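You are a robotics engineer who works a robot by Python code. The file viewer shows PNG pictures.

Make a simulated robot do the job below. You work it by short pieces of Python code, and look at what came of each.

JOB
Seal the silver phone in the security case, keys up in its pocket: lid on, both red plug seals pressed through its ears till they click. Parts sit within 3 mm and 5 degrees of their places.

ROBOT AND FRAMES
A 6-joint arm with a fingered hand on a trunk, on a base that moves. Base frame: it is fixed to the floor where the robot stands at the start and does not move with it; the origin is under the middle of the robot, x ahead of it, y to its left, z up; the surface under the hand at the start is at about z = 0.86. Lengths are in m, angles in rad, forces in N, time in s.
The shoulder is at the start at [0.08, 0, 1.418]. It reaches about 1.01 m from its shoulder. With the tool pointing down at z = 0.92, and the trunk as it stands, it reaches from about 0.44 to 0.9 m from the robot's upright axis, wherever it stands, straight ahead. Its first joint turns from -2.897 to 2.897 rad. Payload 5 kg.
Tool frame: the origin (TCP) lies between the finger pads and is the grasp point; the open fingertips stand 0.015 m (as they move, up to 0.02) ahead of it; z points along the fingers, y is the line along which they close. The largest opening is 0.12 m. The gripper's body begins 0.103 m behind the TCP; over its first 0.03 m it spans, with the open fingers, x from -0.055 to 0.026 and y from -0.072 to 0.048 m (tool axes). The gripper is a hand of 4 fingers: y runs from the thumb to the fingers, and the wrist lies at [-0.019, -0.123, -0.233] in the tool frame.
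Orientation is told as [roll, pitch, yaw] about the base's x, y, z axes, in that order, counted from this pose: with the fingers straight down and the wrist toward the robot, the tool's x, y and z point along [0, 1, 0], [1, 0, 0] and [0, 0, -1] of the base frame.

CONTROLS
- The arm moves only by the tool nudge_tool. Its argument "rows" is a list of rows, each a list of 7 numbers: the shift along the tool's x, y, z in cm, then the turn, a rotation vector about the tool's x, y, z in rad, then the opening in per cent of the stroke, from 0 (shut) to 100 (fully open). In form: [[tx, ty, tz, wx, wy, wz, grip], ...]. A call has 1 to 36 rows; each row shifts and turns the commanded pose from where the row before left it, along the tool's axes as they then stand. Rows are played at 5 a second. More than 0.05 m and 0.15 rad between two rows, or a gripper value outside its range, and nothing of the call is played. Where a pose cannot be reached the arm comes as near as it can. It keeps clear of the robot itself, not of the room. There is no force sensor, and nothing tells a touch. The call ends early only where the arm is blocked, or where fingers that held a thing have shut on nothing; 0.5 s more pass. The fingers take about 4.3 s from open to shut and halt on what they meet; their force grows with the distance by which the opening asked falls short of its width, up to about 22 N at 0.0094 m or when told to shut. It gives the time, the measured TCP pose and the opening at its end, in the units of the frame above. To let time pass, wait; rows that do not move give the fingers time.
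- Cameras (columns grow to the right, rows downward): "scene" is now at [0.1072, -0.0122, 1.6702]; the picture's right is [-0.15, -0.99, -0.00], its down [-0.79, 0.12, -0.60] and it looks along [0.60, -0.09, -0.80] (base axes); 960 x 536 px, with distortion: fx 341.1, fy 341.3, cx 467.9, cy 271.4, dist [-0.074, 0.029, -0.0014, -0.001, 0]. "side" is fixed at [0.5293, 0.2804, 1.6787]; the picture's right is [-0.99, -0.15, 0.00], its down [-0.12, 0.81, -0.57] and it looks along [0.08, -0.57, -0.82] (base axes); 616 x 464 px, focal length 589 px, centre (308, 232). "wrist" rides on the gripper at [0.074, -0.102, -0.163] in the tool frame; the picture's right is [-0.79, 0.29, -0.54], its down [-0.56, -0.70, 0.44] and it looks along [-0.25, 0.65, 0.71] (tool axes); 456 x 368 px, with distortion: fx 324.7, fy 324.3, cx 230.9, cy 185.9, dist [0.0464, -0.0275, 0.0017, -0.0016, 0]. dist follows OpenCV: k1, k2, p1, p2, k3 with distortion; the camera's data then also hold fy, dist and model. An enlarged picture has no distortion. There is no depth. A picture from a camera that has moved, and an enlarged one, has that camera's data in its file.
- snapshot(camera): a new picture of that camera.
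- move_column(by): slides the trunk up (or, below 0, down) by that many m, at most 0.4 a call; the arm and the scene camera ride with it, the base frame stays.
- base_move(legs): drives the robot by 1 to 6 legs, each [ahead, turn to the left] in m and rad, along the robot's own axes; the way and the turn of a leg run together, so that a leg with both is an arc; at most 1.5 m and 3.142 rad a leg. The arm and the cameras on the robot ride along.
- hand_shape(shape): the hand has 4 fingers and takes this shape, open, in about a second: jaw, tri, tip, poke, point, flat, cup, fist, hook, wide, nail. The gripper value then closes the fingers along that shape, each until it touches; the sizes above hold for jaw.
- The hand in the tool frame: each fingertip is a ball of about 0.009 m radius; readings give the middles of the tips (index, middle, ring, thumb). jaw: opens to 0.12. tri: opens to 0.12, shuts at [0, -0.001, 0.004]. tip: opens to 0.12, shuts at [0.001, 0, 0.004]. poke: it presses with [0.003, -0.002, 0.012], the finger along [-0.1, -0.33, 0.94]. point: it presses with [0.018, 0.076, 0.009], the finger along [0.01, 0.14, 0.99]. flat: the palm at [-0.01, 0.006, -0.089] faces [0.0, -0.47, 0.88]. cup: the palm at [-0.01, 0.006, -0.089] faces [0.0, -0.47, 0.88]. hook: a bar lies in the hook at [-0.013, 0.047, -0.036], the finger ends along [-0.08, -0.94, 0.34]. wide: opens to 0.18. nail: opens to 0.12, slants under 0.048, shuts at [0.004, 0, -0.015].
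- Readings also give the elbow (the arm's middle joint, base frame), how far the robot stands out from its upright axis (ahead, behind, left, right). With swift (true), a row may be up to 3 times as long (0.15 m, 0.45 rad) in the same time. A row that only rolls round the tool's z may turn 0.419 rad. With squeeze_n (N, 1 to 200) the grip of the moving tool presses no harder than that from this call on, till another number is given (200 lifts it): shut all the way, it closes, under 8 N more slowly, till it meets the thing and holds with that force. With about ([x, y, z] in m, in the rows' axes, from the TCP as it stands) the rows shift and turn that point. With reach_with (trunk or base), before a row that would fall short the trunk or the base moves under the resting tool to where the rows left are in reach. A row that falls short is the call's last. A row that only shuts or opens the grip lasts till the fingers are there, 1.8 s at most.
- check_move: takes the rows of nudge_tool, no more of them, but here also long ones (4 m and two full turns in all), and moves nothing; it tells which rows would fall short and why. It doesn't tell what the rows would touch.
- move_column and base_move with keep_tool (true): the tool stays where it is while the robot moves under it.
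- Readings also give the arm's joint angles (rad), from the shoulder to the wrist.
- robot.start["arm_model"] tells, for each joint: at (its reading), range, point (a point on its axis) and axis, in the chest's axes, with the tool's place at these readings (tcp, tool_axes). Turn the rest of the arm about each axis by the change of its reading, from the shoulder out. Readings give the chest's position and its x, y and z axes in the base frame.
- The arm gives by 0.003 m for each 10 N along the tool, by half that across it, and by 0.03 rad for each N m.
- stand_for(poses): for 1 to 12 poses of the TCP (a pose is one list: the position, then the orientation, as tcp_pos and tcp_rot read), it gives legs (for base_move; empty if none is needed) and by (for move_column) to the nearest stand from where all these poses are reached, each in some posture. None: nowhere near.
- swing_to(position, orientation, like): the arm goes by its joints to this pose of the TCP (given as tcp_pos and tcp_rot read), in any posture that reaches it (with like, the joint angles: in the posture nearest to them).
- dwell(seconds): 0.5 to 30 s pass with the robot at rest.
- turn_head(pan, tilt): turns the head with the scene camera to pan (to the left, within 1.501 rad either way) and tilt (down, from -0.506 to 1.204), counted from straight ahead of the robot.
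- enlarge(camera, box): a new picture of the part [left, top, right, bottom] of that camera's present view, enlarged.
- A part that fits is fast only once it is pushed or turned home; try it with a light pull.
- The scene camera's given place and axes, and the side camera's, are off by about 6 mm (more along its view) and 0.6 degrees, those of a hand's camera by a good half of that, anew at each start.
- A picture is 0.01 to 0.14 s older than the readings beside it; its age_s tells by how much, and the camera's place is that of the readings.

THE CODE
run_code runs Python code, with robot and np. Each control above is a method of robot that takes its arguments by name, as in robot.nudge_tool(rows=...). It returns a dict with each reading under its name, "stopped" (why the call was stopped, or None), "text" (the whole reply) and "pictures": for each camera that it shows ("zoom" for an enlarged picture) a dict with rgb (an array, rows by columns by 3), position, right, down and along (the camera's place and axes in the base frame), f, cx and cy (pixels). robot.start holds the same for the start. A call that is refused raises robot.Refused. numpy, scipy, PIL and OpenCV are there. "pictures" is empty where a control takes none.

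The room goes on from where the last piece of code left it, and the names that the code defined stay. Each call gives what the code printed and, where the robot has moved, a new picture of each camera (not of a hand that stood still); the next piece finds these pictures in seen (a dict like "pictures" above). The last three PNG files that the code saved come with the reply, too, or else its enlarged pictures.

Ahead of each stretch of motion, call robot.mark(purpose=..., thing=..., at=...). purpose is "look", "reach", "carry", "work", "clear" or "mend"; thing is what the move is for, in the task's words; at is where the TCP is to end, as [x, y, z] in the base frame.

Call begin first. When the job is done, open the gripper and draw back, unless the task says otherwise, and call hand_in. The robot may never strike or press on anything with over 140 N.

Request:
begin()

```text
The code runs in /workdir/runs/start0.
t: 0.0
tcp_pos: [0.6599, -0.2738, 1.1678]
tcp_rot: [0.0, -0.001, 0.001]
width: 0.1196
shape: jaw
fingertips: [[0.0079, 0.068, 0.0048], [-0.0137, 0.0688, 0.0046], [-0.0364, 0.0696, 0.0003], [-0.0002, -0.0685, 0.0013]]
joint angles: [0.571, 0.764, 0.0, 1.74, 0.353, -1.918, -0.349]
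elbow: [0.3412, -0.1662, 1.1528]
trunk travel left (down, up): [-0.698, 0.142]
robot x, y, heading: [-0.0051, 0.0004, -0.001]
stands out: [0.752, 0.296, 0.338, 0.343]
chest position: [0.0007, 0.001, 1.4187]
chest axes: [[1.0, 0.0, -0.0001], [0.0, 1.0, 0.0001], [0.0001, -0.0001, 1.0]]
head pan, tilt: [-0.155, 0.922]
at 0 s; pictures: scene, wrist, side
```

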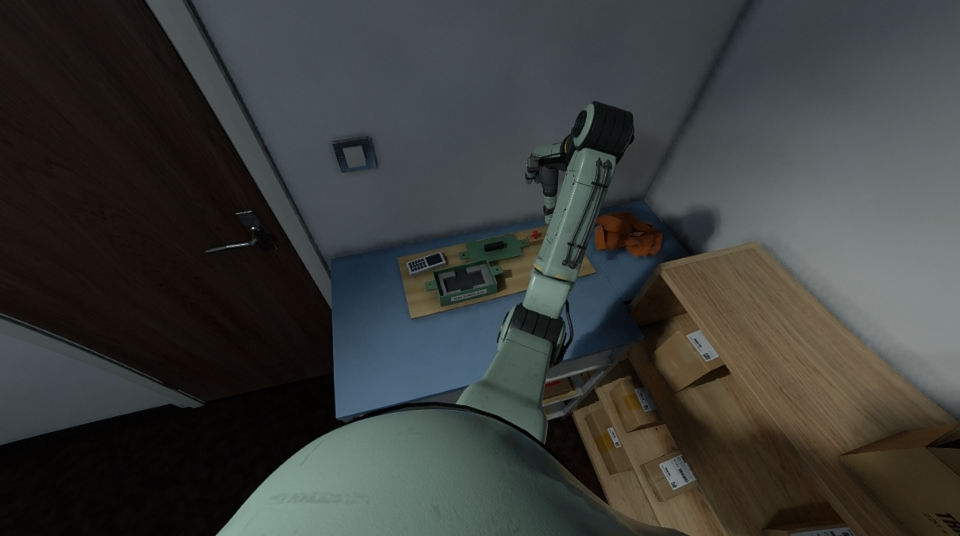

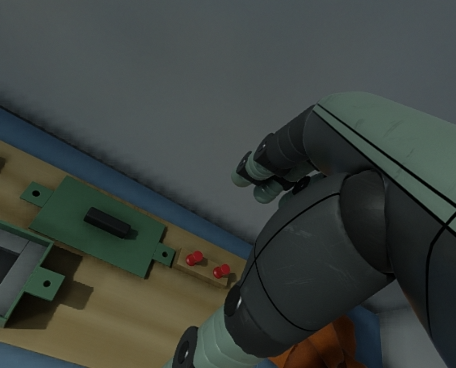

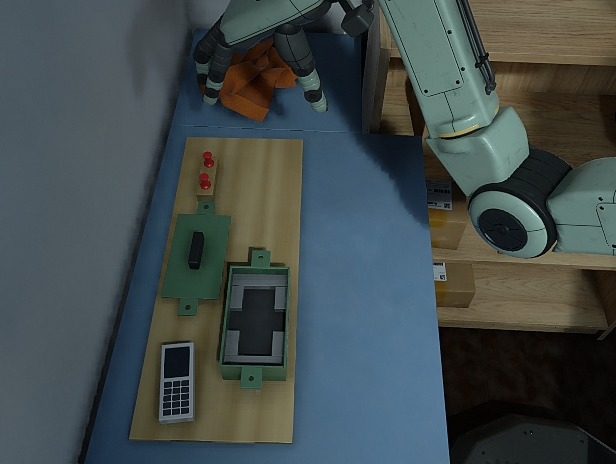

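```python
from PIL import Image
import cv2, json
print(robot.start.keys())
print(robot.start['arm_model'])
for k,p in robot.start['pictures'].items():
    print(k,{a:b for a,b in p.items() if a!='rgb'})
Z={}
def zoom(cam,box,name):
    r=robot.enlarge(camera=cam,box=box)
    p=r['pictures']['zoom']; Z[name]=p
    Image.fromarray(p['rgb']).save(name+'.png')
    print(name,p['rgb'].shape,{a:b for a,b in p.items() if a!='rgb'})
    return p
zoom('side',[140,320,260,440],'s_phone')
zoom('side',[180,240,330,400],'s_case')
zoom('side',[140,135,270,325],'s_lid')
```

```text
dict_keys(['stopped', 'text', 't', 'tcp_pos', 'tcp_rot', 'width', 'shape', 'fingertips', 'joint angles', 'elbow', 'trunk travel left (down, up)', 'robot x, y, heading', 'stands out', 'chest position', 'chest axes', 'head pan, tilt', 'pictures', 'arm_model'])
{'at': [0.56985, 0.76463, 0.0, 1.73957, 0.35221, -1.91812, -0.34872], 'range': [[-2.86234, 2.86234], [-1.15192, 2.16421], [0.0, 0.0], [0.03491, 2.56563], [-2.86234, 2.86234], [-2.00713, 2.00713], [-3.00197, 3.00197]], 'point': [[0.0798, 0.0002, 0.1051], [0.0799, 0.0002, 0.0001], [0.1511, -0.0455, -0.088], [0.3407, -0.167, -0.2669], [0.4214, -0.2187, -0.2025], [0.5372, -0.2929, -0.0167], [0.5793, -0.2929, -0.0726]], 'axis': [[0.0001, -0.0001, -1.0], [-0.5395, -0.842, 0.0], [0.0, 0.0, 0.0], [-0.5395, -0.842, 0.0], [0.501, -0.321, 0.8037], [-0.273, -0.9399, -0.2052], [0.6017, -0.0004, -0.7987]], 'slides': [False, False, False, False, False, False, False], 'tcp': [0.6601, -0.2736, -0.2498], 'tool_axes': [[0.0001, 1.0, -0.0004], [1.0, -0.0001, -0.0001], [-0.0001, -0.0004, -1.0]]}
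scene {'position': array([ 0.1072, -0.0122,  1.6702]), 'right': array([-1.545e-01, -9.880e-01, -1.000e-04]), 'down': array([-0.7869,  0.1231, -0.6047]), 'along': array([ 0.5975, -0.0933, -0.7965]), 'f': 341.1, 'cx': 467.9, 'cy': 271.4, 'fy': 341.3, 'dist': array([-0.074 ,  0.029 , -0.0014, -0.001 ,  0.    ]), 'model': 'radial', 'age_s': 0.031}
wrist {'position': array([ 0.5577, -0.2003,  1.3309]), 'right': array([ 0.2891, -0.7894,  0.5415]), 'down': array([-0.7002, -0.5601, -0.4428]), 'along': array([ 0.6528, -0.2511, -0.7146]), 'f': 324.7, 'cx': 230.9, 'cy': 185.9, 'fy': 324.3, 'dist': array([ 0.0464, -0.0275,  0.0017, -0.0016,  0.    ]), 'model': 'radial', 'age_s': 0.025}
side {'position': array([0.5293, 0.2804, 1.6787]), 'right': array([-0.9891, -0.1472,  0.    ]), 'down': array([-0.1205,  0.8096, -0.5744]), 'along': array([ 0.0846, -0.5682, -0.8186]), 'f': 589.2, 'cx': 308.0, 'cy': 232.0, 'age_s': 0.018}
s_phone (464, 616, 3) {'position': array([0.5293, 0.2804, 1.6787]), 'right': array([-0.9891, -0.1472,  0.    ]), 'down': array([-0.1205,  0.8096, -0.5744]), 'along': array([ 0.0846, -0.5682, -0.8186]), 'f': 2278.1, 'cx': 725.6, 'cy': -340.3, 'age_s': 0.018}
s_case (464, 616, 3) {'position': array([0.5293, 0.2804, 1.6787]), 'right': array([-0.9891, -0.1472,  0.    ]), 'down': array([-0.1205,  0.8096, -0.5744]), 'along': array([ 0.0846, -0.5682, -0.8186]), 'f': 1708.5, 'cx': 461.7, 'cy': -23.2, 'age_s': 0.018}
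s_lid (464, 616, 3) {'position': array([0.5293, 0.2804, 1.6787]), 'right': array([-0.9891, -0.1472,  0.    ]), 'down': array([-0.1205,  0.8096, -0.5744]), 'along': array([ 0.0846, -0.5682, -0.8186]), 'f': 1438.8, 'cx': 559.5, 'cy': 236.9, 'age_s': 0.018}
at 0 s; pictures: s_phone.png, s_case.png, s_lid.png
```

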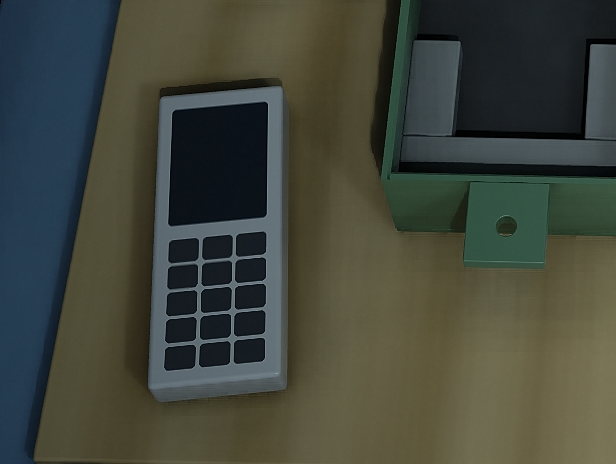

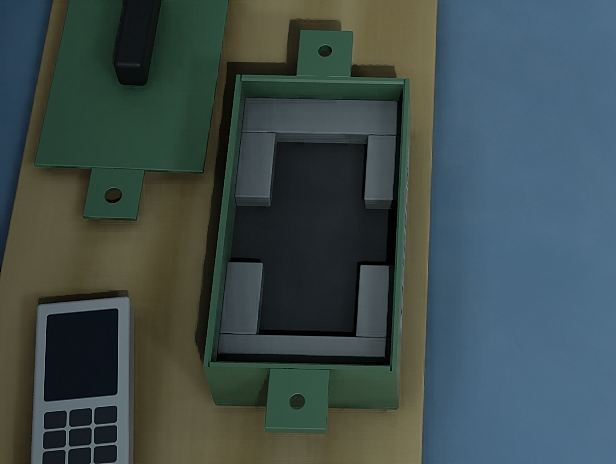

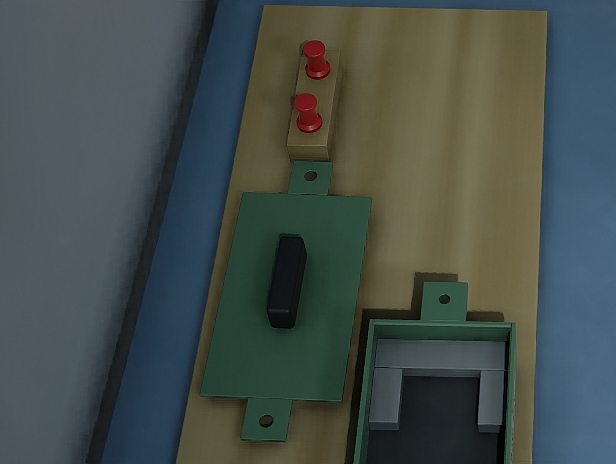

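```python
zoom('scene',[395,225,555,325],'c_all')
zoom('scene',[420,250,510,315],'c_case')
zoom('wrist',[150,220,250,300],'w_seals')
```

```text
c_all (538, 960, 3) {'position': array([ 0.1072, -0.0122,  1.6702]), 'right': array([-1.545e-01, -9.880e-01, -1.000e-04]), 'down': array([-0.7869,  0.1231, -0.6047]), 'along': array([ 0.5975, -0.0933, -0.7965]), 'f': 1822.1, 'cx': 441.0, 'cy': 248.9, 'age_s': 0.031}
c_case (538, 960, 3) {'position': array([ 0.1072, -0.0122,  1.6702]), 'right': array([-1.545e-01, -9.880e-01, -1.000e-04]), 'down': array([-0.7869,  0.1231, -0.6047]), 'along': array([ 0.5975, -0.0933, -0.7965]), 'f': 2814.0, 'cx': 503.7, 'cy': 176.8, 'age_s': 0.031}
w_seals (373, 456, 3) {'position': array([ 0.5577, -0.2003,  1.3309]), 'right': array([ 0.2891, -0.7894,  0.5415]), 'down': array([-0.7002, -0.5601, -0.4428]), 'along': array([ 0.6528, -0.2511, -0.7146]), 'f': 1487.2, 'cx': 368.6, 'cy': -151.4, 'age_s': 0.025}
at 0 s; pictures: c_all.png, c_case.png, w_seals.png
```

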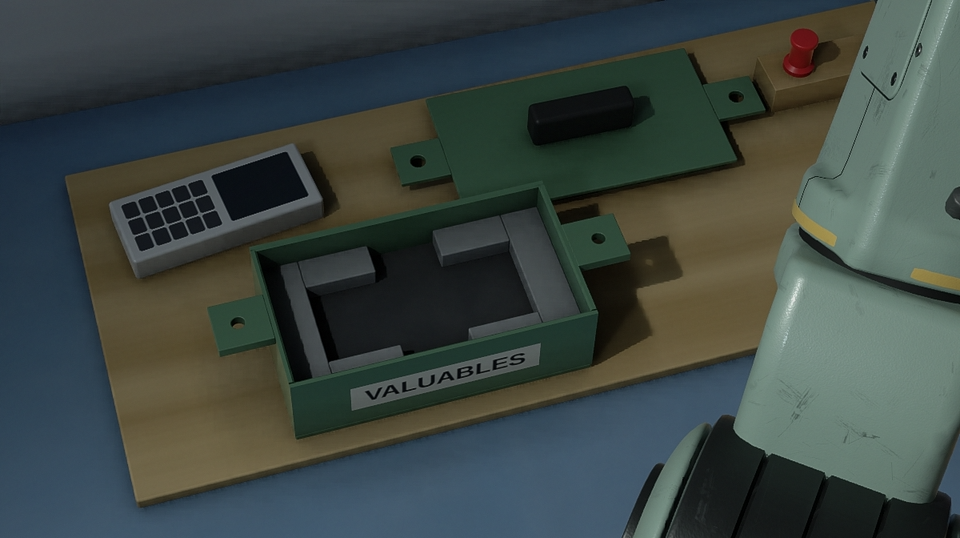

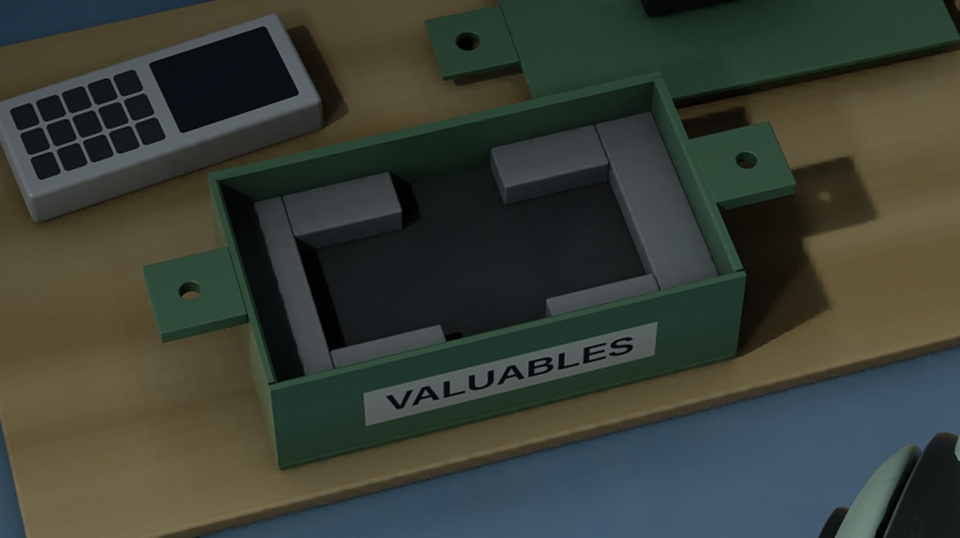

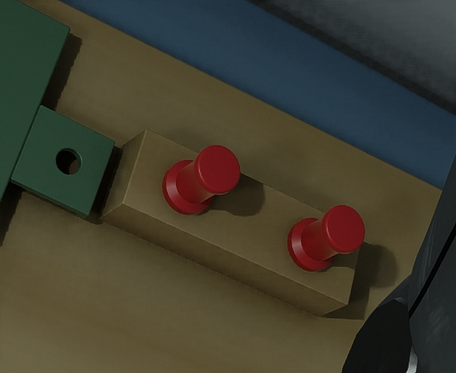

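```python
zoom('wrist',[0,160,190,330],'w_all')
zoom('wrist',[0,220,100,320],'w_case')
zoom('wrist',[10,165,190,290],'w_lid')
def ray(p,uv):
    u,v=uv
    if 'dist' in p and p['dist'] is not None:
        K=np.array([[p['f'],0,p['cx']],[0,p.get('fy',p['f']),p['cy']],[0,0,1]])
        x,y=cv2.undistortPoints(np.array([[[u,v]]],float),K,np.array(p['dist']))[0,0]
    else:
        x,y=(u-p['cx'])/p['f'],(v-p['cy'])/p['f']
    d=np.array(p['right'])*x+np.array(p['down'])*y+np.array(p['along'])
    return np.array(p['position']),d/np.linalg.norm(d)
def tri(obs):
    A=np.zeros((3,3));b=np.zeros(3);R=[]
    for p,uv in obs:
        if isinstance(p,str):p=Z[p]
        o,d=ray(p,uv);M=np.eye(3)-np.outer(d,d);A+=M;b+=M@o;R.append((o,M))
    X=np.linalg.solve(A,b)
    return X,[round(float(np.linalg.norm(M@(X-o)))*1000,1) for o,M in R]
def onz(p,uv,z):
    if isinstance(p,str):p=Z[p]
    o,d=ray(p,uv);return o+d*(z-o[2])/d[2]
np.set_printoptions(precision=4,suppress=True,linewidth=150)
print('case ear L',tri([('s_case',(297.5,401.5)),('c_case',(189.5,290.5))]))
print('case ear R',tri([('s_case',(325,50.5)),('c_case',(746,159.5))]))
print('lid ear L',tri([('s_case',(113.5,195.5)),('c_case',(468,41))]))
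print('lid ear R',tri([('s_lid',(310.5,176)),('c_all',(736,97)),('w_seals',(68.5,161))]))
print('seal 1 top',tri([('s_lid',(305.5,100)),('c_all',(805,37)),('w_seals',(217.5,167))]))
print('seal 2 top',tri([('s_lid',(314.5,47)),('w_seals',(344,228))]))
print('board',tri([('s_phone',(35,460)),('c_all',(66,177))]))
```

```text
w_all (373, 456, 3) {'position': array([ 0.5577, -0.2003,  1.3309]), 'right': array([ 0.2891, -0.7894,  0.5415]), 'down': array([-0.7002, -0.5601, -0.4428]), 'along': array([ 0.6528, -0.2511, -0.7146]), 'f': 717.6, 'cx': 504.6, 'cy': 57.1, 'age_s': 0.025}
w_case (373, 456, 3) {'position': array([ 0.5577, -0.2003,  1.3309]), 'right': array([ 0.2891, -0.7894,  0.5415]), 'down': array([-0.7002, -0.5601, -0.4428]), 'along': array([ 0.6528, -0.2511, -0.7146]), 'f': 1222.9, 'cx': 860.0, 'cy': -125.2, 'age_s': 0.025}
w_lid (373, 456, 3) {'position': array([ 0.5577, -0.2003,  1.3309]), 'right': array([ 0.2891, -0.7894,  0.5415]), 'down': array([-0.7002, -0.5601, -0.4428]), 'along': array([ 0.6528, -0.2511, -0.7146]), 'f': 839.6, 'cx': 560.9, 'cy': 79.4, 'age_s': 0.025}
case ear L (array([0.6453, 0.0048, 0.9172]), [4.3, 4.3])
case ear R (array([ 0.6698, -0.1856,  0.9181]), [4.3, 4.3])
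lid ear L (array([ 0.7693, -0.1052,  0.8783]), [4.6, 4.6])
lid ear R (array([ 0.7883, -0.3007,  0.873 ]), [5.9, 6.9, 8.0])
seal 1 top (array([ 0.7957, -0.3382,  0.91  ]), [6.1, 6.5, 8.0])
seal 2 top (array([ 0.809 , -0.4029,  0.8928]), [5.1, 5.1])
board (array([0.7987, 0.0939, 0.8659]), [4.8, 4.8])
at 0 s; pictures: w_all.png, w_case.png, w_lid.png
```

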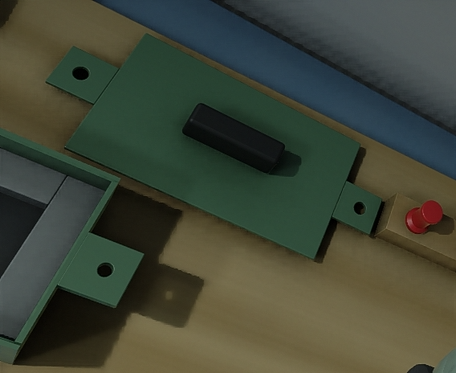

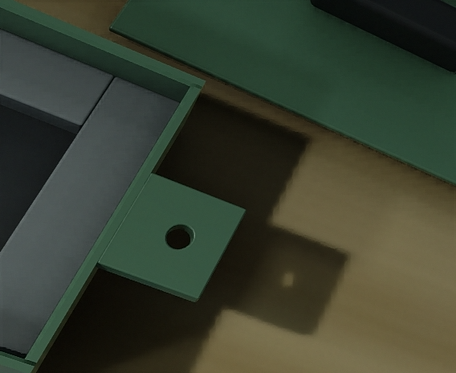

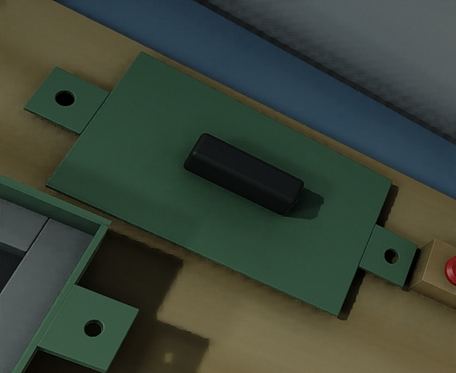

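```python
zoom('side',[180,20,340,130],'s_hand')
zoom('scene',[500,140,600,240],'c_hand')
zoom('wrist',[215,120,325,215],'w_hand')
```

```text
s_hand (464, 616, 3) {'position': array([0.5293, 0.2804, 1.6787]), 'right': array([-0.9891, -0.1472,  0.    ]), 'down': array([-0.1205,  0.8096, -0.5744]), 'along': array([ 0.0846, -0.5682, -0.8186]), 'f': 2268.2, 'cx': 492.8, 'cy': 836.5, 'age_s': 0.018}
c_hand (538, 960, 3) {'position': array([ 0.1072, -0.0122,  1.6702]), 'right': array([-0.1545, -0.988 , -0.0001]), 'down': array([-0.7869,  0.1231, -0.6047]), 'along': array([ 0.5975, -0.0933, -0.7965]), 'f': 1790.3, 'cx': 41.4, 'cy': 702.3, 'age_s': 0.031}
w_hand (373, 456, 3) {'position': array([ 0.5577, -0.2003,  1.3309]), 'right': array([ 0.2891, -0.7894,  0.5415]), 'down': array([-0.7002, -0.5601, -0.4428]), 'along': array([ 0.6528, -0.2511, -0.7146]), 'f': 1272.5, 'cx': 75.0, 'cy': 258.3, 'age_s': 0.025}
at 0 s; pictures: s_hand.png, c_hand.png, w_hand.png
```

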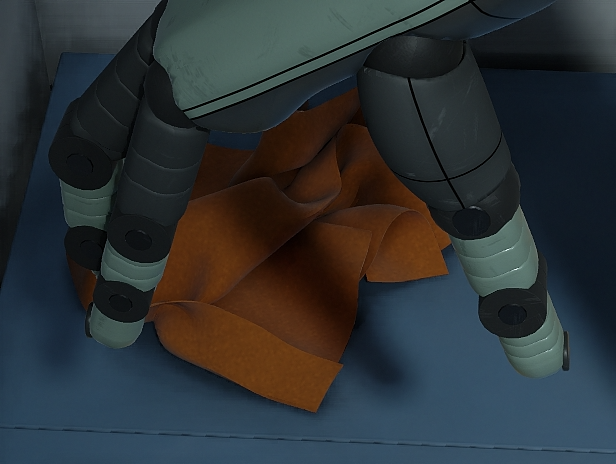

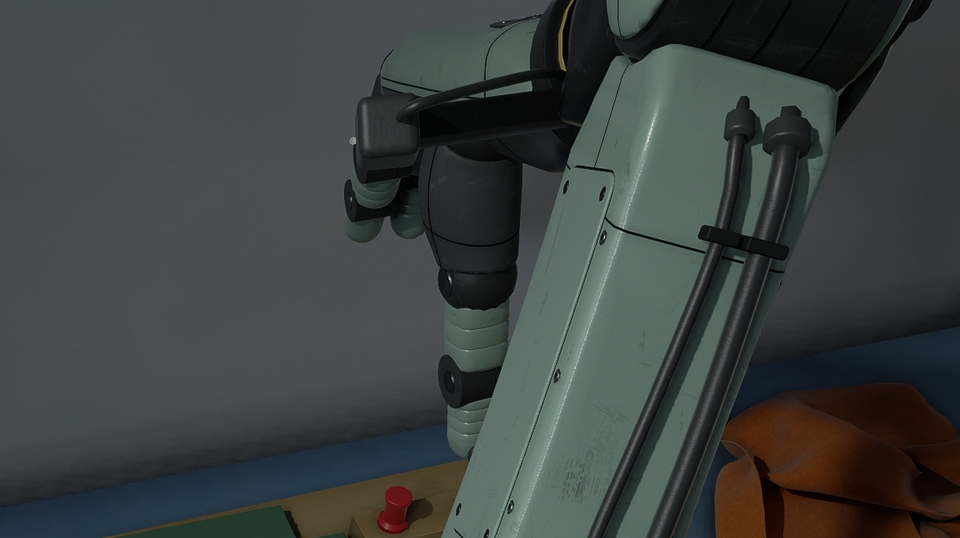

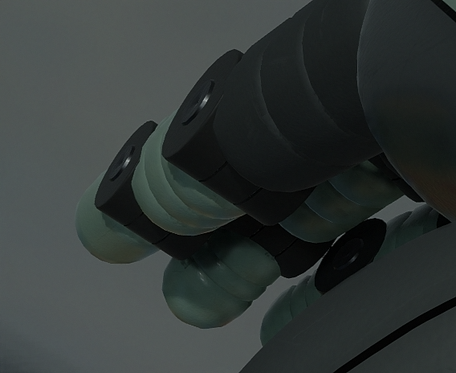

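```python
from scipy.spatial.transform import Rotation as Rot
R0=np.array([[0,1,0],[1,0,0],[0,0,-1]],float).T
def Rof(rpy): return Rot.from_euler('xyz',rpy).as_matrix()@R0
def rpyof(R): return Rot.from_matrix(R@R0.T).as_euler('xyz')
def proj(p,X):
    if isinstance(p,str):p=Z[p]
    X=np.atleast_2d(X)-np.array(p['position'])
    x=X@np.array(p['right']);y=X@np.array(p['down']);z=X@np.array(p['along'])
    x=x/z;y=y/z
    if p.get('dist') is not None:
        k1,k2,p1,p2,k3=p['dist'];r2=x*x+y*y;s=1+k1*r2+k2*r2*r2+k3*r2**3
        x,y=x*s+2*p1*x*y+p2*(r2+2*x*x),y*s+p1*(r2+2*y*y)+2*p2*x*y
    return np.c_[p['f']*x+p['cx'],p.get('fy',p['f'])*y+p['cy']],z
st=robot.start
Rt=Rof(st['tcp_rot']);Pt=np.array(st['tcp_pos'])
tips=Pt+np.array(st['fingertips'])@Rt.T
print(tips)
def bright(a,g=0.6): return (255*(a/255.)**g).astype(np.uint8)
for n in ['s_hand','c_hand','w_hand']:
    im=cv2.resize(bright(Z[n]['rgb']),None,fx=2,fy=2,interpolation=cv2.INTER_CUBIC)
    uv,z=proj(n,tips);print(n,uv,z)
    for (u,v),zz in zip(uv,z):
        cv2.circle(im,(int(2*u),int(2*v)),int(2*0.009*Z[n]['f']/zz),(255,0,0),1,cv2.LINE_AA)
    if n=='c_hand': im=im[200:1076,500:1300]
    Image.fromarray(im).save('o_'+n+'.png')
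```

```text
[[ 0.7279 -0.2658  1.1631]
 [ 0.7287 -0.2874  1.1633]
 [ 0.7295 -0.3101  1.1676]
 [ 0.5914 -0.2741  1.1664]]
s_hand [[141.5607 321.928 ]
 [154.2287 277.4295]
 [165.827  222.6498]
 [554.7242 339.2997]] [0.7493 0.7614 0.7709 0.7396]
c_hand [[388.3596 224.7458]
 [434.7675 218.4842]
 [485.0753 204.4744]
 [502.0423 430.3089]] [0.7985 0.8008 0.8    0.715 ]
w_hand [[126.6925 216.3893]
 [212.8977 274.7887]
 [312.833  325.3744]
 [-94.7472 987.2998]] [0.2475 0.2533 0.2565 0.1581]
at 0 s; pictures: o_s_hand.png, o_c_hand.png, o_w_hand.png
```

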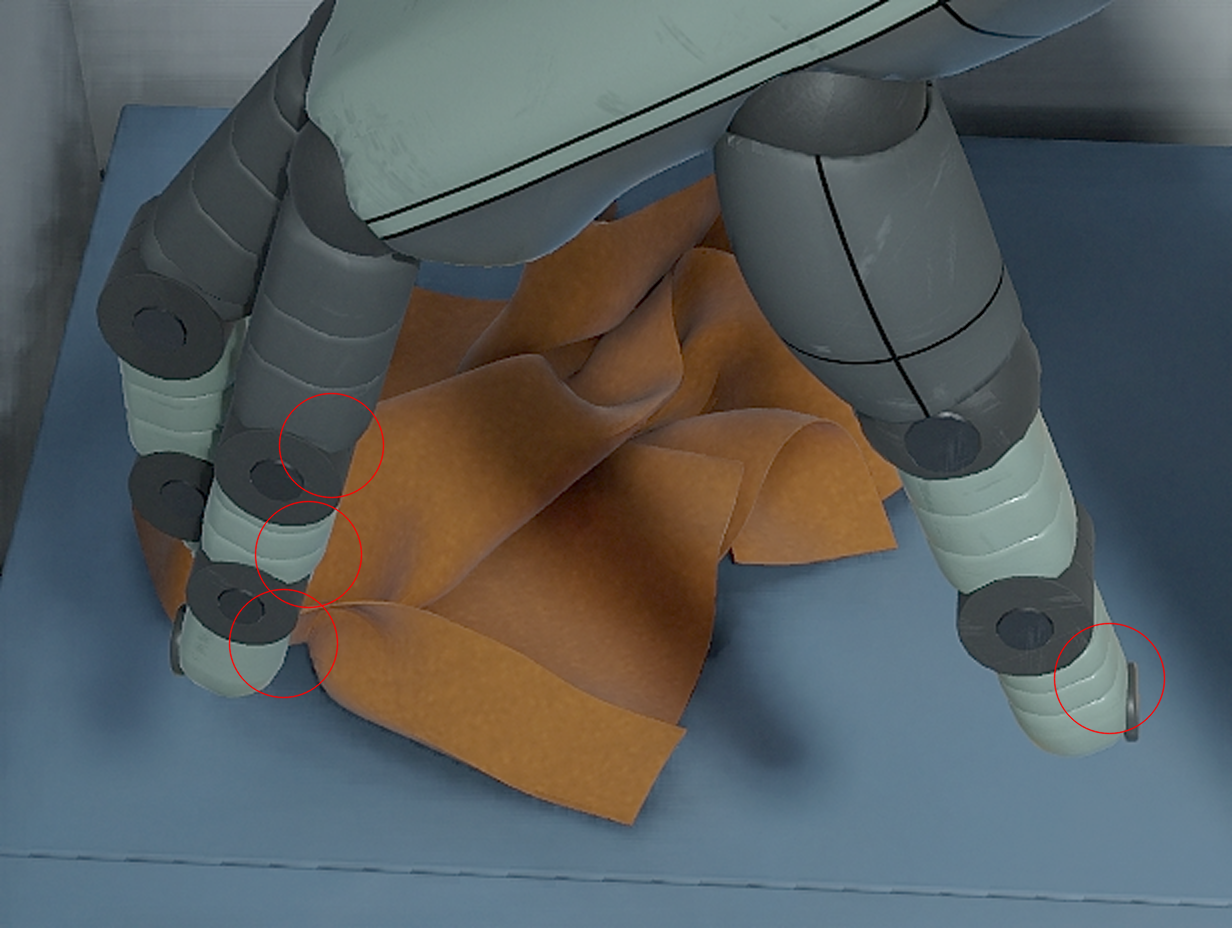

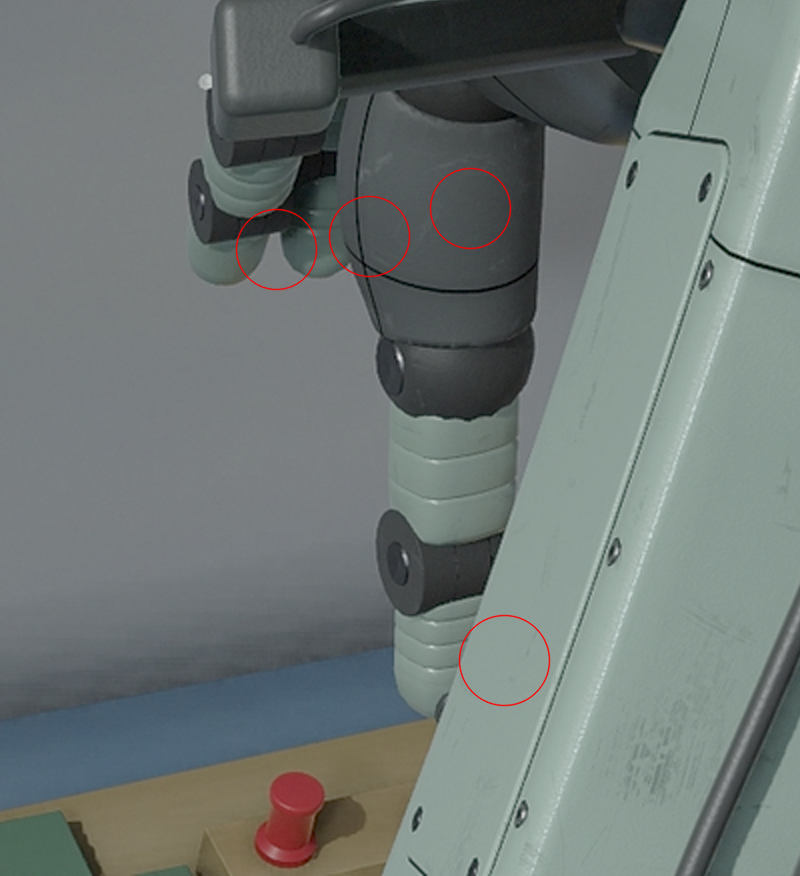

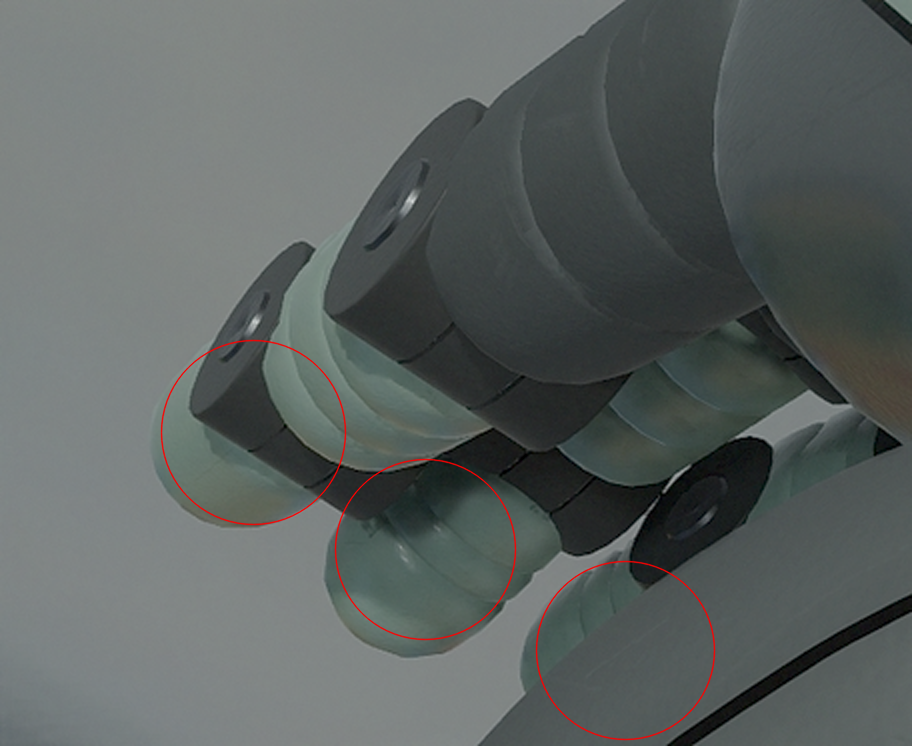

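```python
from scipy.optimize import least_squares
def camof(n): return {'s':'side','c':'scene','w':'wrist'}[n[0]]
CAL={c:np.zeros(6) for c in ['side','scene','wrist']}
def corr(n,cal=None):
    cal=CAL if cal is None else cal
    p=Z[n];c=cal[camof(n)]
    M=np.array([p['right'],p['down'],p['along']]).T
    U,_,Vt=np.linalg.svd(M);M=U@Vt
    q=dict(p);q['position']=np.array(p['position'])+M@c[:3]
    M2=M@Rot.from_rotvec(c[3:]).as_matrix()
    q['right'],q['down'],q['along']=M2.T
    return q
pts={
'ceL':[('s_case',(297.5,401.5)),('c_case',(189.5,290.5)),('s_phone',(506.5,225.5))],
'ceR':[('s_case',(325,50.5)),('c_case',(746,159.5)),('w_case',(180,237))],
'leL':[('s_case',(113.5,195.5)),('c_case',(468,41)),('w_lid',(65,98.5))],
'leR':[('s_lid',(310.5,176)),('c_all',(736,97)),('w_seals',(68.5,161))],
's1':[('s_lid',(305.5,101)),('c_all',(805,37)),('w_seals',(217.5,167))],
's2':[('s_lid',(314.5,48)),('w_seals',(344,228))],
'bFL':[('s_phone',(35,460)),('c_all',(66,177))],
'cA':[('c_case',(209,173)),('s_case',(203,366))],
'cB':[('c_case',(660,72)),('s_case',(236,75)),('w_case',(206,81))],
'cC':[('c_case',(746,272)),('s_case',(410,79))],
'cD':[('c_case',(269,387)),('s_case',(399,370))],
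'lFL':[('c_all',(427,99)),('s_lid',(201,395)),('w_lid',(141,52))],
'lFR':[('c_all',(685,48)),('s_lid',(243,192)),('w_lid',(391,179))],
'lNR':[('c_all',(737,160)),('s_lid',(372,197)),('w_lid',(338,316))],
'lNL':[('s_lid',(342,401)),('w_lid',(47,185))],
}
known=[('s_hand',(116.5,321.5),tips[0]),('s_hand',(537,351),tips[3]),('c_hand',(362.5,223),tips[0]),('c_hand',(410,219),tips[1]),('c_hand',(470.5,436),tips[3]),('w_hand',(121.5,218),tips[0]),('w_hand',(207,283.5),tips[1])]
names=list(pts)
X0=np.array([tri(pts[k])[0] for k in names])
SIG={'side':np.r_[.004,.004,.006,[.007]*3],'scene':np.r_[.004,.004,.006,[.007]*3],'wrist':np.r_[.0022,.0022,.003,[.004]*3]}
def res(v):
    cal={c:v[6*i:6*i+6] for i,c in enumerate(CAL)};X=dict(zip(names,v[18:].reshape(-1,3)))
    r=[cal[c]/SIG[c] for c in cal];cc={}
    def C(n):
        if n not in cc:cc[n]=corr(n,cal)
        return cc[n]
    for k in names:
        for n,uv in pts[k]:
            u,z=proj(C(n),X[k]);r.append((u[0]-uv)/1.2)
    for n,uv,P in known:
        u,z=proj(C(n),P);r.append((u[0]-uv)*z/Z[n]['f']/0.0012)
    for g in [['cA','cB','cC','cD'],['ceL','ceR'],['lFL','lFR','lNR','lNL','leL','leR']]:
        zz=np.array([X[k][2] for k in g]);r.append((zz-zz.mean())/0.0003)
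    return np.concatenate(r)
s=least_squares(res,np.r_[np.zeros(18),X0.ravel()],x_scale=0.001)
print(s.cost,len(s.fun))
for i,c in enumerate(CAL):CAL[c]=s.x[6*i:6*i+6];print(c,CAL[c])
XX=dict(zip(names,s.x[18:].reshape(-1,3)))
sd=np.sqrt(np.diag(np.linalg.inv(s.jac.T@s.jac)))[18:].reshape(-1,3)
for k,e in zip(names,sd):print(k,XX[k],e)
```

```text
19.51479913951446 122
side [ 0.0002 -0.0016  0.0052  0.0018  0.01   -0.0043]
scene [ 0.0066 -0.0004 -0.001  -0.0004  0.0057  0.0007]
wrist [ 0.0008 -0.0007  0.0012  0.0026  0.0027 -0.0019]
ceL [ 0.6389 -0.0039  0.9196] [0.0015 0.0014 0.0027]
ceR [ 0.6627 -0.1938  0.9197] [0.0014 0.0011 0.0027]
leL [ 0.762  -0.1141  0.8796] [0.0019 0.0012 0.0031]
leR [ 0.7814 -0.3048  0.8796] [0.002  0.0016 0.0031]
s1 [ 0.7891 -0.3418  0.9153] [0.0022 0.0018 0.0033]
s2 [ 0.7956 -0.3921  0.9135] [0.0025 0.0024 0.0039]
bFL [0.7908 0.0843 0.8684] [0.0026 0.0019 0.004 ]
cA [ 0.6854 -0.0145  0.92  ] [0.0017 0.0014 0.0027]
cB [ 0.7052 -0.1724  0.9199] [0.0016 0.0011 0.0027]
cC [ 0.6168 -0.1838  0.9201] [0.0013 0.0012 0.0026]
cD [ 0.5963 -0.0254  0.9203] [0.0014 0.0014 0.0027]
lFL [ 0.8074 -0.1262  0.8796] [0.0022 0.0013 0.0031]
lFR [ 0.8241 -0.2837  0.8796] [0.0022 0.0015 0.0031]
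lNR [ 0.7349 -0.2931  0.8796] [0.0018 0.0015 0.0031]
lNL [ 0.7193 -0.1353  0.8796] [0.0018 0.0012 0.0031]
at 0 s; pictures: none, as the robot has not moved
```

```python
def zoom(cam,box,name,save=True,sc=1,g=0.65):
    r=robot.enlarge(camera=cam,box=[int(round(b)) for b in box])
    p=r['pictures']['zoom']; Z[name]=p
    if save: show(name,sc,g)
    return p
def show(name,sc=1,g=0.65,segs=None,circ=None,out=None):
    im=bright(Z[name]['rgb'],g)
    if sc!=1: im=cv2.resize(im,None,fx=sc,fy=sc,interpolation=cv2.INTER_CUBIC)
    im=np.ascontiguousarray(im)
    q=corr(name)
    for sg in (segs or []):
        uv,z=proj(q,np.array(sg));uv=((uv*sc-0.5)*16).astype(np.int32)
        cv2.polylines(im,[uv],False,(255,255,0),1,cv2.LINE_AA,4)
    for P,r in (circ or []):
        uv,z=proj(q,P);cv2.circle(im,tuple(int(a) for a in (uv[0]*sc-0.5)*16),int(16*sc*r*q['f']/z[0]),(255,0,0),1,cv2.LINE_AA,4)
    Image.fromarray(im).save((out or name)+'.png')
zoom('side',[125,335,235,430],'s_ph2',sc=2)
zoom('side',[200,270,310,375],'s_pk',sc=2)
zoom('scene',[400,245,455,282],'c_ph',sc=1)
```

```text
at 0 s; pictures: s_ph2.png, s_pk.png, c_ph.png
```

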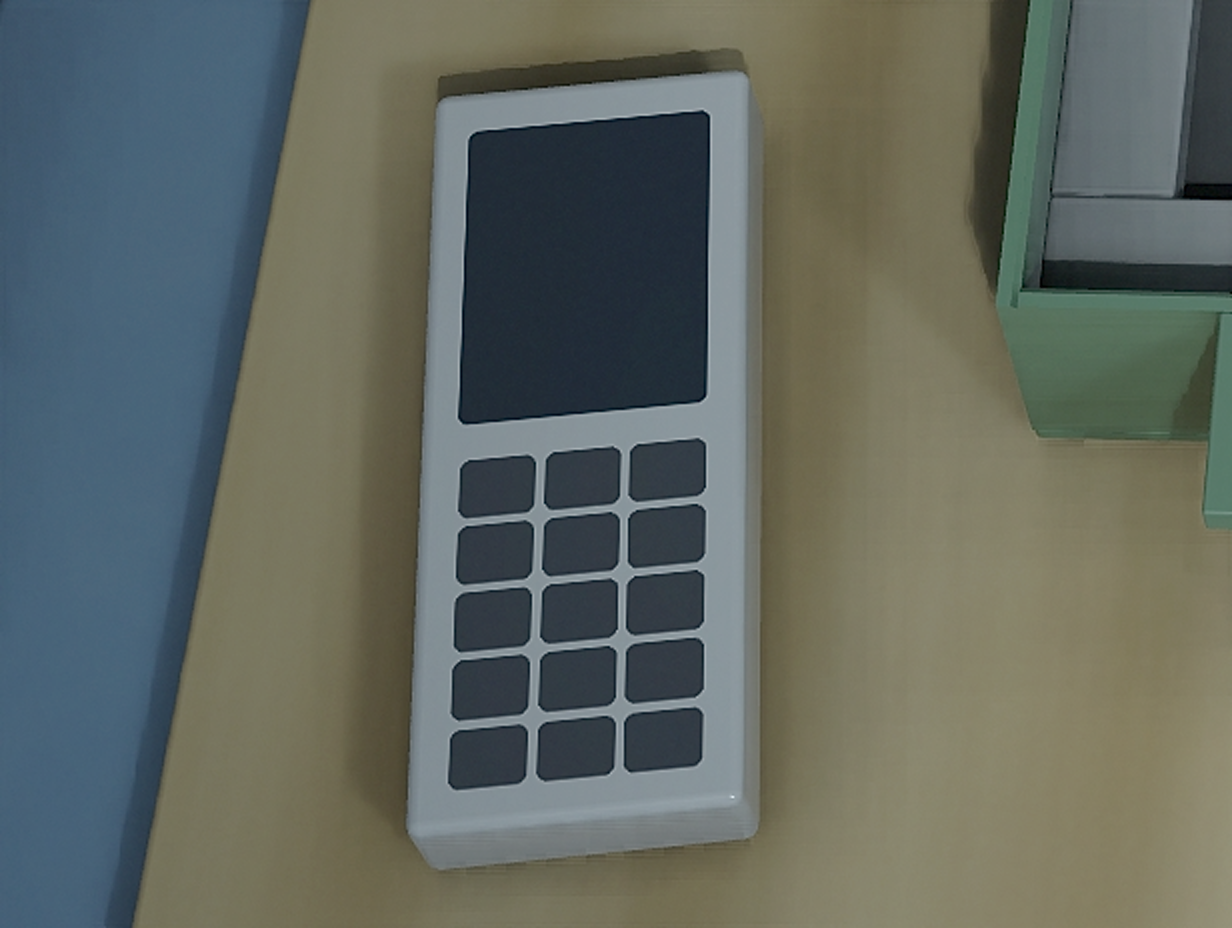

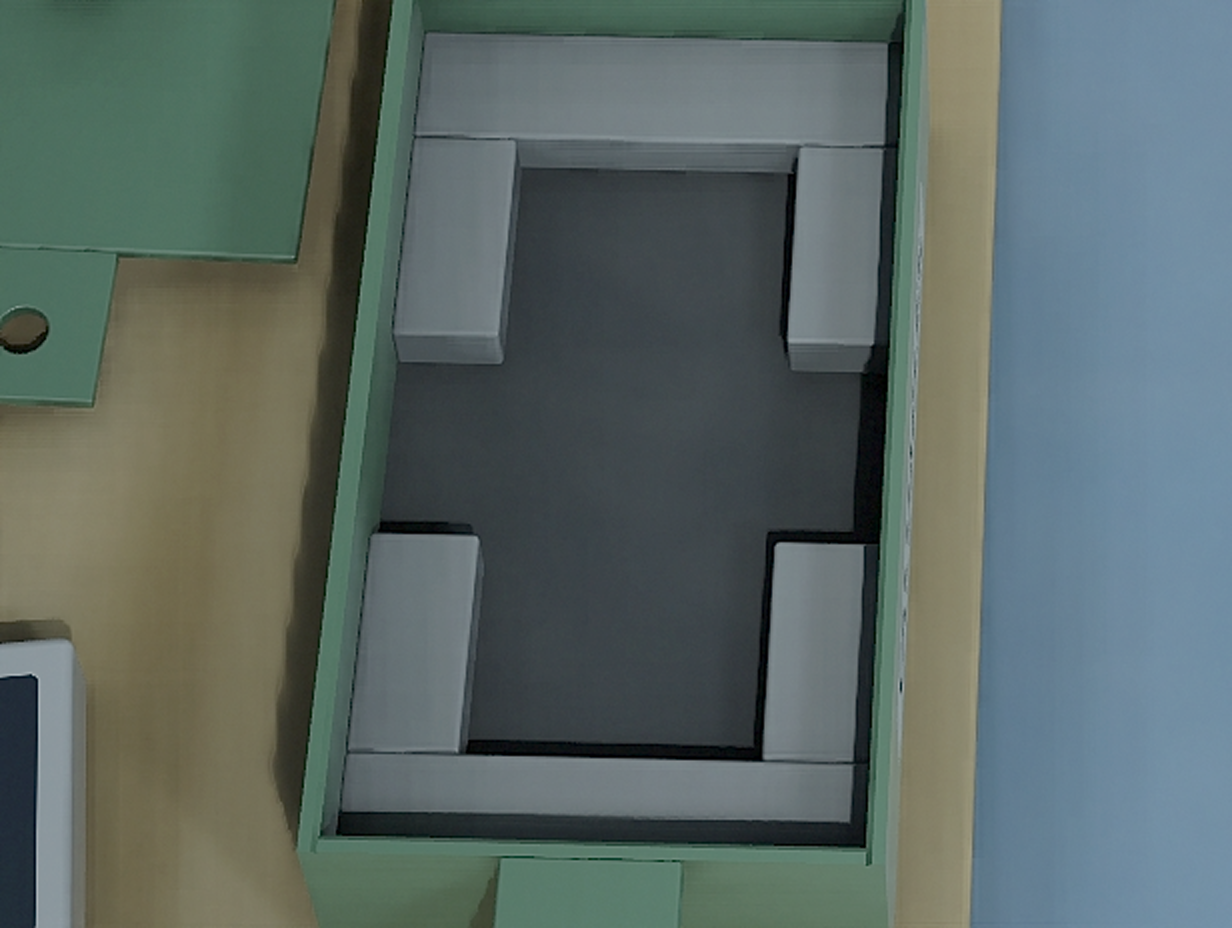

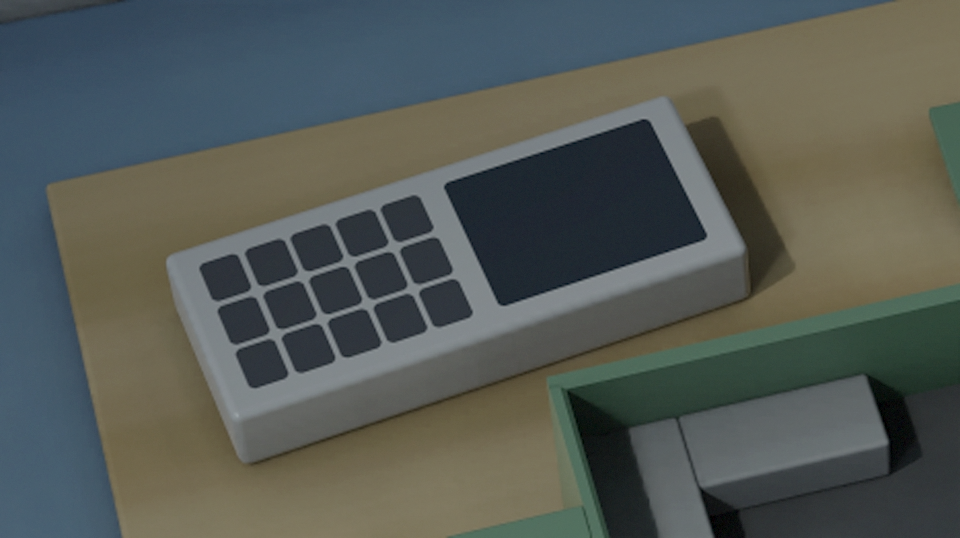

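```python
def T(obs): return tri([(corr(n),uv) for n,uv in obs])
def OZ(n,uv,z): return onz(corr(n),uv,z)
h=lambda u,v:(u/2,v/2)
more={
'k00':[('s_ph2',h(488,757)),('c_ph',(225,277))],
'k02':[('s_ph2',h(663.5,740)),('c_ph',(262,364))],
'k40':[('s_ph2',h(497,486.5)),('c_ph',(407,217.5))],
'k42':[('s_ph2',h(667.5,469.5)),('c_ph',(446,303))],
'scF':[('s_ph2',h(469,131)),('c_ph',(649,118))],
'scN':[('s_ph2',h(710,110)),('c_ph',(708,239))],
'pkFL':[('s_pk',h(461,753)),('c_case',(296,237))],
'pkFR':[('s_pk',h(516,139)),('c_case',(609,163))],
'pkNR':[('s_pk',h(798,146)),('c_case',(653,274))],
'pkNL':[('s_pk',h(763,760)),('c_case',(330,350))],
'gFL':[('s_pk',h(478,535)),('c_case',(402,212))],
'gFR':[('s_pk',h(499,336)),('c_case',(505,186))],
'gNR':[('s_pk',h(787,342)),('c_case',(546,299))],
'gNL':[('s_pk',h(775,542)),('c_case',(441,324))],
'flFR':[('s_pk',h(502,364)),('c_case',(505,204))],
'caseBotD':[('s_case',(398,409)),('c_case',(280,469))],
'phBotNL':[('s_ph2',h(757,838)),('c_ph',(245,464))],
}
for k,o in more.items():
    XX[k],e=T(o);print(k,XX[k],e)
zt=np.mean([XX[k][2] for k in ['k00','k02','k40','k42','scF','scN']]);print(zt)
ph=[OZ('s_ph2',h(*u),zt-0.001) for u in [(438,97),(748,70),(745,803),(406,836)]]
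ph2=[OZ('c_ph',u,zt-0.001) for u in [(667,96),(747,253),(237,420),(165,257)]]
for a in (ph,ph2):
    a=np.array(a);print(a,a.mean(0),np.linalg.norm(a-np.roll(a,1,0),axis=1))
    d=(a[3]+a[2]-a[0]-a[1]);print('yaw',np.degrees(np.arctan2(-d[0],d[1])))
a=np.array([XX[k] for k in ['pkFR','pkNR','pkNL','pkFL']]);print(a.mean(0),np.linalg.norm(a-np.roll(a,1,0),axis=1));d=(a[3]+a[2]-a[0]-a[1]);print('yaw',np.degrees(np.arctan2(-d[0],d[1])))
a=np.array([XX[k] for k in ['gFR','gNR','gNL','gFL']]);print(a.mean(0),np.linalg.norm(a-np.roll(a,1,0),axis=1))
a=np.array([XX[k] for k in ['cB','cC','cD','cA']]);print(a.mean(0),np.linalg.norm(a-np.roll(a,1,0),axis=1));d=(a[3]+a[2]-a[0]-a[1]);print('yaw',np.degrees(np.arctan2(-d[0],d[1])))
zoom('side',[160,135,260,212],'s_seal',sc=2)
zoom('side',[150,215,250,290],'s_hdl',sc=2)
zoom('scene',[475,222,555,267],'c_hdl',sc=1)
```

```text
k00 [0.7462 0.0477 0.8868] [0.2, 0.2]
k02 [0.7231 0.0417 0.8864] [0.2, 0.2]
k40 [0.7558 0.0102 0.887 ] [0.1, 0.1]
k42 [0.7327 0.0042 0.8866] [0.2, 0.2]
scF [ 0.775  -0.0415  0.8866] [0.2, 0.2]
scN [ 0.7409 -0.0499  0.8868] [0.2, 0.2]
pkFL [ 0.6676 -0.0409  0.9016] [0.0, 0.0]
pkFR [ 0.6819 -0.1511  0.9022] [0.2, 0.2]
pkNR [ 0.6342 -0.1574  0.9013] [0.3, 0.3]
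pkNL [ 0.6201 -0.0467  0.902 ] [0.0, 0.0]
gFL [ 0.6727 -0.078   0.9016] [0.3, 0.3]
gFR [ 0.677  -0.1139  0.9027] [0.1, 0.1]
gNR [ 0.6295 -0.1202  0.9017] [0.2, 0.2]
gNL [ 0.625  -0.0842  0.9015] [0.1, 0.1]
flFR [ 0.6773 -0.114   0.892 ] [0.0, 0.0]
caseBotD [ 0.5968 -0.0257  0.8704] [0.0, 0.0]
phBotNL [0.7108 0.0481 0.8703] [0.1, 0.1]
0.886706784518759
[[ 0.7814 -0.0466  0.8857]
 [ 0.7375 -0.0576  0.8857]
 [ 0.7101  0.0481  0.8857]
 [ 0.7546  0.0594  0.8857]] [0.7459 0.0008 0.8857] [0.1093 0.0454 0.1092 0.0459]
yaw 14.348386381970835
[[ 0.781  -0.0458  0.8857]
 [ 0.7367 -0.0572  0.8857]
 [ 0.7103  0.0477  0.8857]
 [ 0.754   0.0597  0.8857]] [0.7455 0.0011 0.8857] [0.1088 0.0457 0.1082 0.0454]
yaw 14.234759495370916
[ 0.651  -0.0991  0.9018] [0.1111 0.0481 0.1116 0.0478]
yaw 7.3330706529051835
[ 0.651  -0.0991  0.9019] [0.0361 0.0479 0.0363 0.0481]
[ 0.6509 -0.099   0.9201] [0.1592 0.0892 0.1598 0.0898]
yaw 7.249492633754413
at 0 s; pictures: s_seal.png, s_hdl.png, c_hdl.png
```

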